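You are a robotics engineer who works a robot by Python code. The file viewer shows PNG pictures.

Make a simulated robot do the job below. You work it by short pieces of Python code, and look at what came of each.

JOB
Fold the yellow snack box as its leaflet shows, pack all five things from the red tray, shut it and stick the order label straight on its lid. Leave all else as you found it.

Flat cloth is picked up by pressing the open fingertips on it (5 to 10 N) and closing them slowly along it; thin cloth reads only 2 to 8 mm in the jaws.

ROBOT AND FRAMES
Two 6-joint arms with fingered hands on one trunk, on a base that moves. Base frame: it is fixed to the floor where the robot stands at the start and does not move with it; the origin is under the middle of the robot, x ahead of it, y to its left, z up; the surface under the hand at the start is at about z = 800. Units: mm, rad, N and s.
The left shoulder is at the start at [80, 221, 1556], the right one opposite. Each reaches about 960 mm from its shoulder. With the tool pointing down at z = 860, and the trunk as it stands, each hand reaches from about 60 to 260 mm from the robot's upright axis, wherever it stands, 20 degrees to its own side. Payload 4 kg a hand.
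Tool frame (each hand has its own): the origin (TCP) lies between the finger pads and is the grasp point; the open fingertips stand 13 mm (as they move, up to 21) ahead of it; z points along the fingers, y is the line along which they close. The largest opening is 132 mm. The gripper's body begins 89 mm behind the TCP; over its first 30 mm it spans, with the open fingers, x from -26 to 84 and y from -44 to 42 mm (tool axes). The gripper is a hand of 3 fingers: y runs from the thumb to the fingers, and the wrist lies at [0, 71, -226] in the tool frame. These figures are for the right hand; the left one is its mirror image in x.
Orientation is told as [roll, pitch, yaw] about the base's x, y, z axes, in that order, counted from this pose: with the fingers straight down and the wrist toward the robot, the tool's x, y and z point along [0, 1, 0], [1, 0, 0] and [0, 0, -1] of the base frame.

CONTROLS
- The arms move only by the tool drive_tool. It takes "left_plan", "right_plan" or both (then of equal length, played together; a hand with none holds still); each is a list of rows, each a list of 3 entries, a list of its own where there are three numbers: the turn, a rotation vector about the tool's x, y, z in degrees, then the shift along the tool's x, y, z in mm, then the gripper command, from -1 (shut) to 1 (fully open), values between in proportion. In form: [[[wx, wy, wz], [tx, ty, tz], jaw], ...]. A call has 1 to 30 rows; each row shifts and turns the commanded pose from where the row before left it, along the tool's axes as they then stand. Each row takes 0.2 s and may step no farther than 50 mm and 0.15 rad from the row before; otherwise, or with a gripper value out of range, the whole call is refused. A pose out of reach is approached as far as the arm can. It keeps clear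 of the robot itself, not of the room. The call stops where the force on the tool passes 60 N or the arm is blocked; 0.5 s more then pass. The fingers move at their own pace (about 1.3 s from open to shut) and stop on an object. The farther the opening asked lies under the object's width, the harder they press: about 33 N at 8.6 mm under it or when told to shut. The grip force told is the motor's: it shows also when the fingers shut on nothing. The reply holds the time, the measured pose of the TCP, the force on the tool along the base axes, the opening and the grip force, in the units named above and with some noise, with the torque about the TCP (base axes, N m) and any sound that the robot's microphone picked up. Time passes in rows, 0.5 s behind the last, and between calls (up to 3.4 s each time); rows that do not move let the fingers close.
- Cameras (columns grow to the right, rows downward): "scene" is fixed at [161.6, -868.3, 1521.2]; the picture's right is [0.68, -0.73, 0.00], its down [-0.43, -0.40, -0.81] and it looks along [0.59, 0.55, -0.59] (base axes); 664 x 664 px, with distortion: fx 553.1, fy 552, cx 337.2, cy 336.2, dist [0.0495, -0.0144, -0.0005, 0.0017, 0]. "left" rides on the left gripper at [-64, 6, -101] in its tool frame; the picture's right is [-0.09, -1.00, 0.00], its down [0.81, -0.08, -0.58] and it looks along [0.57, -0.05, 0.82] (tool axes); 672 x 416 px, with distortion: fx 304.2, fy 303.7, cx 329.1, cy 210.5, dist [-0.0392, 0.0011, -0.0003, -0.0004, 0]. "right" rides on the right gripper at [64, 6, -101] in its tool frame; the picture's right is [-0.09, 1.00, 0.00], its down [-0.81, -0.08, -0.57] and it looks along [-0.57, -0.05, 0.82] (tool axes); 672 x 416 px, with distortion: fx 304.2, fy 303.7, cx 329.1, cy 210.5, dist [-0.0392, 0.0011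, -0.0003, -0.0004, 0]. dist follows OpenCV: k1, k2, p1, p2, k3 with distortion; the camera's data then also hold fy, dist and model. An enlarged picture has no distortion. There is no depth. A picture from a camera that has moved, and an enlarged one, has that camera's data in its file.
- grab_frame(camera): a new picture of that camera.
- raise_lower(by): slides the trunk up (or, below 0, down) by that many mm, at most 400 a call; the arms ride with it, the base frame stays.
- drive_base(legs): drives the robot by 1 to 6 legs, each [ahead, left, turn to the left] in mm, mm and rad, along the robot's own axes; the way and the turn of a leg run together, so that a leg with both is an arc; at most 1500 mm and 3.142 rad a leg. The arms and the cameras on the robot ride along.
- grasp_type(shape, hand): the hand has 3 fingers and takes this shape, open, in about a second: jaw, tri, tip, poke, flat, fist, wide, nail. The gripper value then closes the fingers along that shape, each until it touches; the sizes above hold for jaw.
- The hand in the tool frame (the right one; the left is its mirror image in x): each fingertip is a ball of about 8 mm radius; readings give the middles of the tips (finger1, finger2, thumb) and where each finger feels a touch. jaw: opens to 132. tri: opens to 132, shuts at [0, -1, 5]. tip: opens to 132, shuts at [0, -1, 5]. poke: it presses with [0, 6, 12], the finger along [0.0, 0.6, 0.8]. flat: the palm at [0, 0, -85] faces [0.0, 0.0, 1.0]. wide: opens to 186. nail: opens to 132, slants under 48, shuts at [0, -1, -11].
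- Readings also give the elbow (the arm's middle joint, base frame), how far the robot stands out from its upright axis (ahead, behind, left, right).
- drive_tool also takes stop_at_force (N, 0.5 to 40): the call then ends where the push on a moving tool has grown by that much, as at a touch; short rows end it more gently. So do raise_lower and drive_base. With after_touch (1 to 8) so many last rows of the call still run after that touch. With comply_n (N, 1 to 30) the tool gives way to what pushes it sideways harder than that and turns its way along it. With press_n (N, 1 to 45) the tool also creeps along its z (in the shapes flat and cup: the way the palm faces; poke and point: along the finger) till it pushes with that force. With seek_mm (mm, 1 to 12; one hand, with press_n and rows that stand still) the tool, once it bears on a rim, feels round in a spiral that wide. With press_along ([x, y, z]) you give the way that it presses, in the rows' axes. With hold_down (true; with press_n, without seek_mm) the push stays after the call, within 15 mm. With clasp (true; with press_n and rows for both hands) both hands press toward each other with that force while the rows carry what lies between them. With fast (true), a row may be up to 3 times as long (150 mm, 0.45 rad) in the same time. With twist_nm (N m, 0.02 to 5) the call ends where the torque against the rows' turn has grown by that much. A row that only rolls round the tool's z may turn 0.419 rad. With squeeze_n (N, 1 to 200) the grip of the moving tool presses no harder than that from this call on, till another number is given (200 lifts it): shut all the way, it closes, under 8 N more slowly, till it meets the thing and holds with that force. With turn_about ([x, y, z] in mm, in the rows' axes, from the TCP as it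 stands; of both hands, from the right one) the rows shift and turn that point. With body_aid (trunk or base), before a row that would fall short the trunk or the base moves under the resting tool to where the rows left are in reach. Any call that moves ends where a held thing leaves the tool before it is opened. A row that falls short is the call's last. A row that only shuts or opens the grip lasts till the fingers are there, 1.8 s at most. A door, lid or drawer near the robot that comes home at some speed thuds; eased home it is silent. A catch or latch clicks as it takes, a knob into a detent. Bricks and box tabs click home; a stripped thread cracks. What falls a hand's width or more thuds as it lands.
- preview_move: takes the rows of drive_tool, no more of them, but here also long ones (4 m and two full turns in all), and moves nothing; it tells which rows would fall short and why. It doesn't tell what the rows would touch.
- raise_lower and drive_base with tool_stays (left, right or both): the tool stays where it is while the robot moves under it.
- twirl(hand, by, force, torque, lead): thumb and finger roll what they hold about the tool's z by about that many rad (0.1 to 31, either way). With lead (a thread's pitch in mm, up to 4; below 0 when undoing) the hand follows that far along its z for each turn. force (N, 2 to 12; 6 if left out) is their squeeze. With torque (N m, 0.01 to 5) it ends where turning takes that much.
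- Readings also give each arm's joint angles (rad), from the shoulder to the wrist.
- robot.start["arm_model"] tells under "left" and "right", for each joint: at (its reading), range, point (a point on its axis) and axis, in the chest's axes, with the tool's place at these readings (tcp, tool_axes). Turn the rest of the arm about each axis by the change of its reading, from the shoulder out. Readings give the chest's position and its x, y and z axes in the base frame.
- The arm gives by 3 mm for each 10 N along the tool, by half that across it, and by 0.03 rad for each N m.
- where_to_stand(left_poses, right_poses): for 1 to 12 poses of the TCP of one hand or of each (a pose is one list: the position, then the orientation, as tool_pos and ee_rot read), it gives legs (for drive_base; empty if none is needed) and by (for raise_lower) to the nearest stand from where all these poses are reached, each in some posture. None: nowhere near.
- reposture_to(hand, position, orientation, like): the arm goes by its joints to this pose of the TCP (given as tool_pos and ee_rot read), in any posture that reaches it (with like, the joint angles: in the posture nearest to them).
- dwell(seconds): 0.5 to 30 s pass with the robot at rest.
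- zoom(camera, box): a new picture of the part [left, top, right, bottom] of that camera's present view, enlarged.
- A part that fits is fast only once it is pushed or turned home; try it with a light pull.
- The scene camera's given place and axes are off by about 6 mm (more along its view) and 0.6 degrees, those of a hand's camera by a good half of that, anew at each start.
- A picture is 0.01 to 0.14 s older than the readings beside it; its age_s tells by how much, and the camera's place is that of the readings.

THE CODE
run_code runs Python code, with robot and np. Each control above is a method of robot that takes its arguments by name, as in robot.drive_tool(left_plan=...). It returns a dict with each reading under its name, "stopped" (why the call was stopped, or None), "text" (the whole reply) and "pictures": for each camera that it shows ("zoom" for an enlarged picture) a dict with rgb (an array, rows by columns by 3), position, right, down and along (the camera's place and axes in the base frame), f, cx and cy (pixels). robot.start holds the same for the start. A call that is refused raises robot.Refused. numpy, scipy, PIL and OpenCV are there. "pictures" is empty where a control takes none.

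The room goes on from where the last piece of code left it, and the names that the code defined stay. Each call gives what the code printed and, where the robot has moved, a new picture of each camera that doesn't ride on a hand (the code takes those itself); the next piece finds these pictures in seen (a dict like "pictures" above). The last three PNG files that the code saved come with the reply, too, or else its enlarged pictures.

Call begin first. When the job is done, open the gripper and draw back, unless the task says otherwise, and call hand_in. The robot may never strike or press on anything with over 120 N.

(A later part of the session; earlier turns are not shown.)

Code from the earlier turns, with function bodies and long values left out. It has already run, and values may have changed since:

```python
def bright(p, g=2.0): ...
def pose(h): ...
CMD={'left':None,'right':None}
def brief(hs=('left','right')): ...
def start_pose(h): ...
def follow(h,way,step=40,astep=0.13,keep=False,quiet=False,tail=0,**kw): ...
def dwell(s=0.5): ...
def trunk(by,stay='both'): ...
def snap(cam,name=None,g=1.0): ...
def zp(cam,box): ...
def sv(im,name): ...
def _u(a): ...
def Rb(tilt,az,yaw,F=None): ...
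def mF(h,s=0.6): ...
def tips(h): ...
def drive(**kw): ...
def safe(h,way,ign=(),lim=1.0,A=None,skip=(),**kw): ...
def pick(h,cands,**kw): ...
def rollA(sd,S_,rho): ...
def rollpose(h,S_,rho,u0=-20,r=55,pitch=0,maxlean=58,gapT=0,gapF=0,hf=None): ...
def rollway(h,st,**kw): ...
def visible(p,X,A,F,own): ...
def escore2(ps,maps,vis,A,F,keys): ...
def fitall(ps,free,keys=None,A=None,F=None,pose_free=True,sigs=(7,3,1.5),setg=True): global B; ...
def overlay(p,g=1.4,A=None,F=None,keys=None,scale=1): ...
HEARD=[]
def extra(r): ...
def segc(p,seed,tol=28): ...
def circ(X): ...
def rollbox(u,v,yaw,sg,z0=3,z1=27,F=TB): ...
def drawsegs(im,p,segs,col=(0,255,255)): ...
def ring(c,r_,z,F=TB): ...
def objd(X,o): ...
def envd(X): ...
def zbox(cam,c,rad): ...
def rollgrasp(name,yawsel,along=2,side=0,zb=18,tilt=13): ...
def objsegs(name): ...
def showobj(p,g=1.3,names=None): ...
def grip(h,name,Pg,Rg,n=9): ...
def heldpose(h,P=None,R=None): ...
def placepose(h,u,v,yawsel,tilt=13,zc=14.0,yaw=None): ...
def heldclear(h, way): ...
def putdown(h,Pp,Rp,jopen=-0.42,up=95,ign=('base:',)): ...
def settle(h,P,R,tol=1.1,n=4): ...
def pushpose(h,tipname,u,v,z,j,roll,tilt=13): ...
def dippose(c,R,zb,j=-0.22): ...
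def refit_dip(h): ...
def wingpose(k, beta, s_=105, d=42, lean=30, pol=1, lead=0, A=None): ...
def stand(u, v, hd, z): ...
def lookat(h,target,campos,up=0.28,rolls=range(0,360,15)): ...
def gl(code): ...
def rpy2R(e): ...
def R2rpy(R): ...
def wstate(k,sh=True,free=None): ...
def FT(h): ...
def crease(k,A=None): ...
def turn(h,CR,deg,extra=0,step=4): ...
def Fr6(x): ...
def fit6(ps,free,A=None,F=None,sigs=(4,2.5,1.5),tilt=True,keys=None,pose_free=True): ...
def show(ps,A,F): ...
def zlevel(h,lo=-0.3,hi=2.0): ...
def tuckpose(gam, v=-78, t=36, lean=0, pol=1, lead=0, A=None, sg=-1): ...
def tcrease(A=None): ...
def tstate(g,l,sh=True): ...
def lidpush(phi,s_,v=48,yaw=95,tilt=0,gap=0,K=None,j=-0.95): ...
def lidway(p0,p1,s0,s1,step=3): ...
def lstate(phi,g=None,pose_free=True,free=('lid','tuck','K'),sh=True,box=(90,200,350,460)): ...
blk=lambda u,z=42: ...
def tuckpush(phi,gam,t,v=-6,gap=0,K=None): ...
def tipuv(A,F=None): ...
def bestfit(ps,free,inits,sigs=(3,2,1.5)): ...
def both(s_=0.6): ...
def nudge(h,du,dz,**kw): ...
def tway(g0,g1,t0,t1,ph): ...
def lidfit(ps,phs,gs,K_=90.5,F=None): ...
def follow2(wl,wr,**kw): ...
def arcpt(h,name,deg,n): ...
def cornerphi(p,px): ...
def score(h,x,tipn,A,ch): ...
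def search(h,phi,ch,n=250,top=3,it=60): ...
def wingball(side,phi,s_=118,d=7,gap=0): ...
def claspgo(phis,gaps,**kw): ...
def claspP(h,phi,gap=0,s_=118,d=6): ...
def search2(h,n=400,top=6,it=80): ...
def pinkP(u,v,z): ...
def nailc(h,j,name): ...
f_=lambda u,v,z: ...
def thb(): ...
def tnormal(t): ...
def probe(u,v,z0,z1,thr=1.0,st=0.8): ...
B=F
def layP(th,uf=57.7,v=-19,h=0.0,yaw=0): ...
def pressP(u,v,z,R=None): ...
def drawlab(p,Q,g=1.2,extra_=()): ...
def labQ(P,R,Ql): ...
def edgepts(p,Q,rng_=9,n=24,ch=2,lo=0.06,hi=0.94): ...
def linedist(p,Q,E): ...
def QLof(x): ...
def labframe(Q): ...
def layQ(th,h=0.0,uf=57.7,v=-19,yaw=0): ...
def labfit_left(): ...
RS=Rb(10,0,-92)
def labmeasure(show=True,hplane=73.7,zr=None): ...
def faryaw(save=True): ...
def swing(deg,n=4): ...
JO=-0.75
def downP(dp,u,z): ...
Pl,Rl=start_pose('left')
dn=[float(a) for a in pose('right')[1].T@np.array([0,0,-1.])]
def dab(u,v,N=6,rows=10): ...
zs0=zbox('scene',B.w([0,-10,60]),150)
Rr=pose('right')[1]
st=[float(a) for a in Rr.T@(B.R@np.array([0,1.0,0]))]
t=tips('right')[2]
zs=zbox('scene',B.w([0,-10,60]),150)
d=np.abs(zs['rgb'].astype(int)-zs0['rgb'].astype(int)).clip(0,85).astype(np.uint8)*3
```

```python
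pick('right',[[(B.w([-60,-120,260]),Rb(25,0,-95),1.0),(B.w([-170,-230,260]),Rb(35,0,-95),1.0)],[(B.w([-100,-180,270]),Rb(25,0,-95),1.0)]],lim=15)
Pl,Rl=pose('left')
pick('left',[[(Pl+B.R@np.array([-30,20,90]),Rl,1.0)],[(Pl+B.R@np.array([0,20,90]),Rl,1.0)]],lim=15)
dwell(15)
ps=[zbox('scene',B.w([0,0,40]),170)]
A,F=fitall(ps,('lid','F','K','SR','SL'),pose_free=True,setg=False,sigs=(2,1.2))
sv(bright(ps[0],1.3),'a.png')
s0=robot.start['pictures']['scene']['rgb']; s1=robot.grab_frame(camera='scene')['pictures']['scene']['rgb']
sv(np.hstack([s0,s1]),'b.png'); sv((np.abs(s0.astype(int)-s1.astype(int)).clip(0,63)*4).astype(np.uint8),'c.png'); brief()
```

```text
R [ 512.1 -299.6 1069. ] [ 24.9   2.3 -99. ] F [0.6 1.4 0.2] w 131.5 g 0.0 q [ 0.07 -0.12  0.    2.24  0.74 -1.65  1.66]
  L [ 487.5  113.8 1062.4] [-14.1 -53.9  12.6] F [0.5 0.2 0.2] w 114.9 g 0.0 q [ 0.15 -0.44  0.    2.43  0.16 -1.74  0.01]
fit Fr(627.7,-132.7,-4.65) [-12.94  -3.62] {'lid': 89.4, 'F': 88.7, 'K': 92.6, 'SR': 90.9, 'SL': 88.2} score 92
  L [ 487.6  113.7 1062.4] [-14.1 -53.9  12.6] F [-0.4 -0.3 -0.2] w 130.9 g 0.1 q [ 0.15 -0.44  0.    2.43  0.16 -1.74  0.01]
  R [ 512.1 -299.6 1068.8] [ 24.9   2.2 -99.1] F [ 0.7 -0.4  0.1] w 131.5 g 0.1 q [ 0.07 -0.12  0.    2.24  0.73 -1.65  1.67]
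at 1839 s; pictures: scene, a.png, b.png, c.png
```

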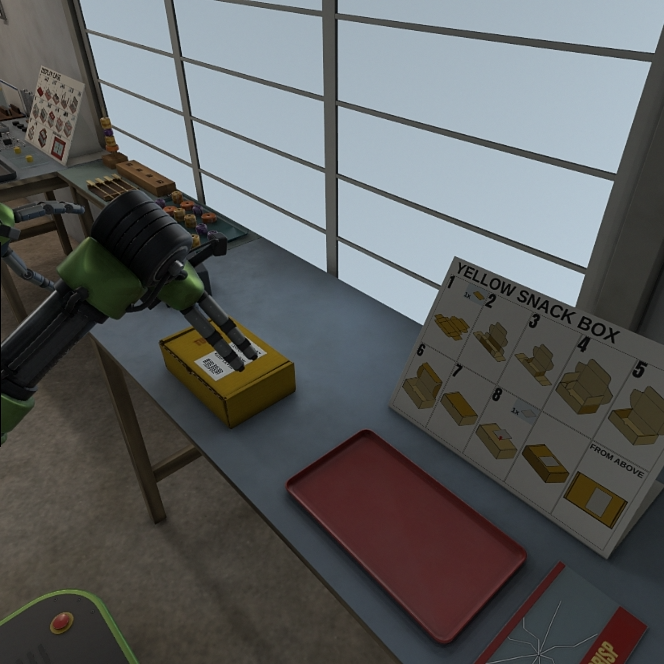

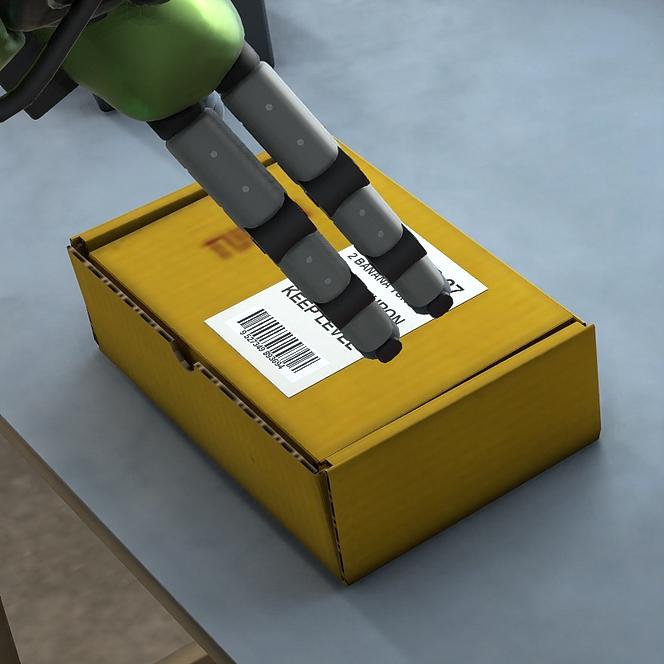

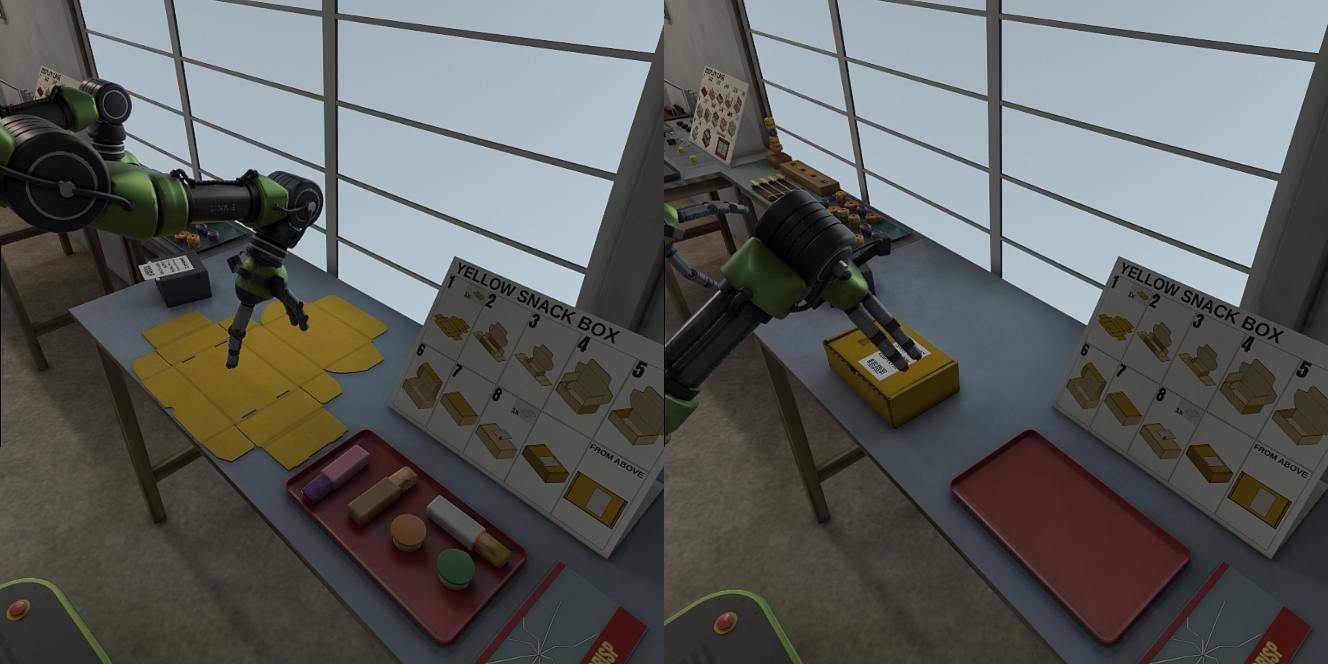

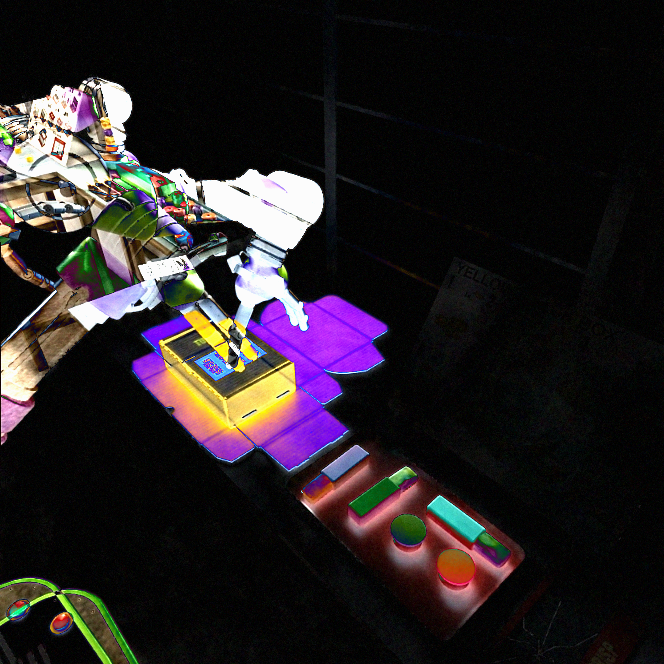

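```python
trunk(70,stay=None)
Pr,Rr=pose('right'); pick('right',[[(Pr+np.array([0,0,60.]),Rr,1.0)],[(Pr+np.array([20,0,40.]),Rr,1.0)]],lim=15); dwell(3)
sv(bright(zp('scene',(110,220,330,440)),1.4),'a.png'); sv(bright(snap('right'),1.1),'b.png'); brief(); print(HEARD[-3:])
```

```text
chest [44.3, -90.1, 1570.3]
  R [ 511.3 -301.5 1198. ] [ 24.8   2.3 -99.1] F [ 1.1 -0.8 -0.8] w 131.5 g 0.2 q [ 0.08 -0.03  0.    2.35  0.75 -1.79  1.8 ]
  L [ 487.6  113.7 1132.6] [-14.1 -53.9  12.6] F [ 0.2 -0.6  0.1] w 130.9 g 0.0 q [ 0.15 -0.44  0.    2.43  0.16 -1.74  0.01]
  R [ 511.4 -301.4 1197.9] [ 24.8   2.3 -99.1] F [ 0.2  0.  -0.2] w 131.5 g 0.0 q [ 0.08 -0.03  0.    2.35  0.75 -1.79  1.8 ]
[(774.9, 'heard: click, click'), (779.4, 'heard: click, click')]
at 1844 s; pictures: scene, a.png, b.png
```

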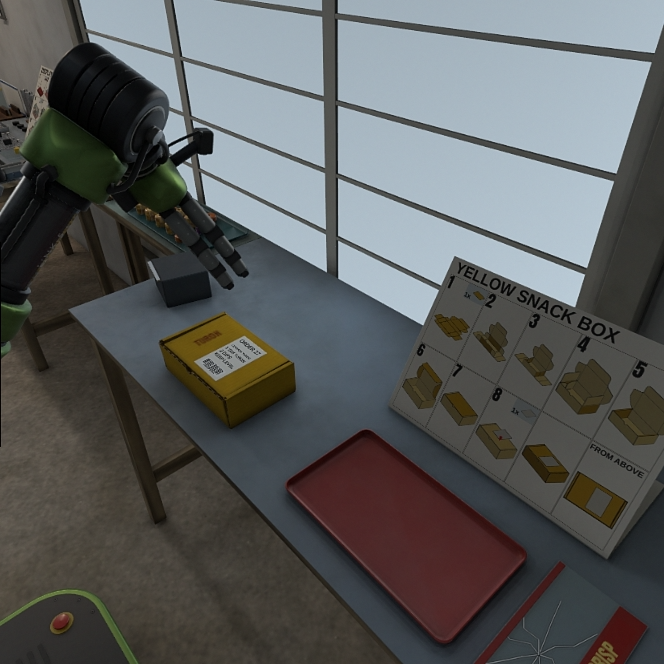

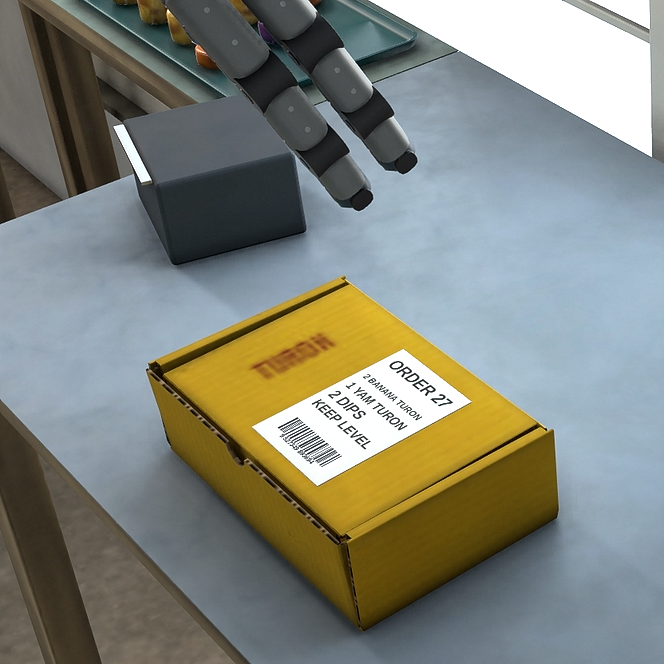

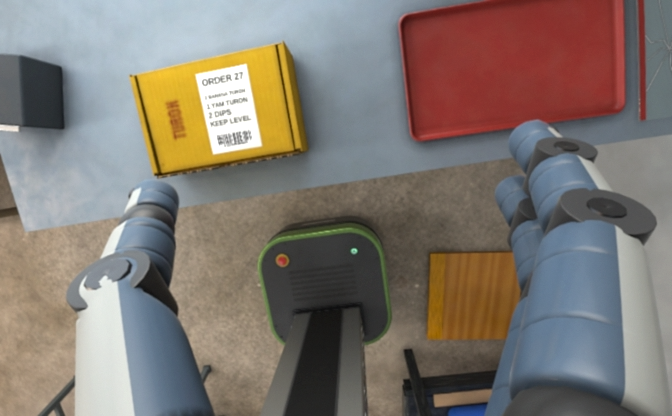

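Request:
hand_in()

```text
Handed in.
```

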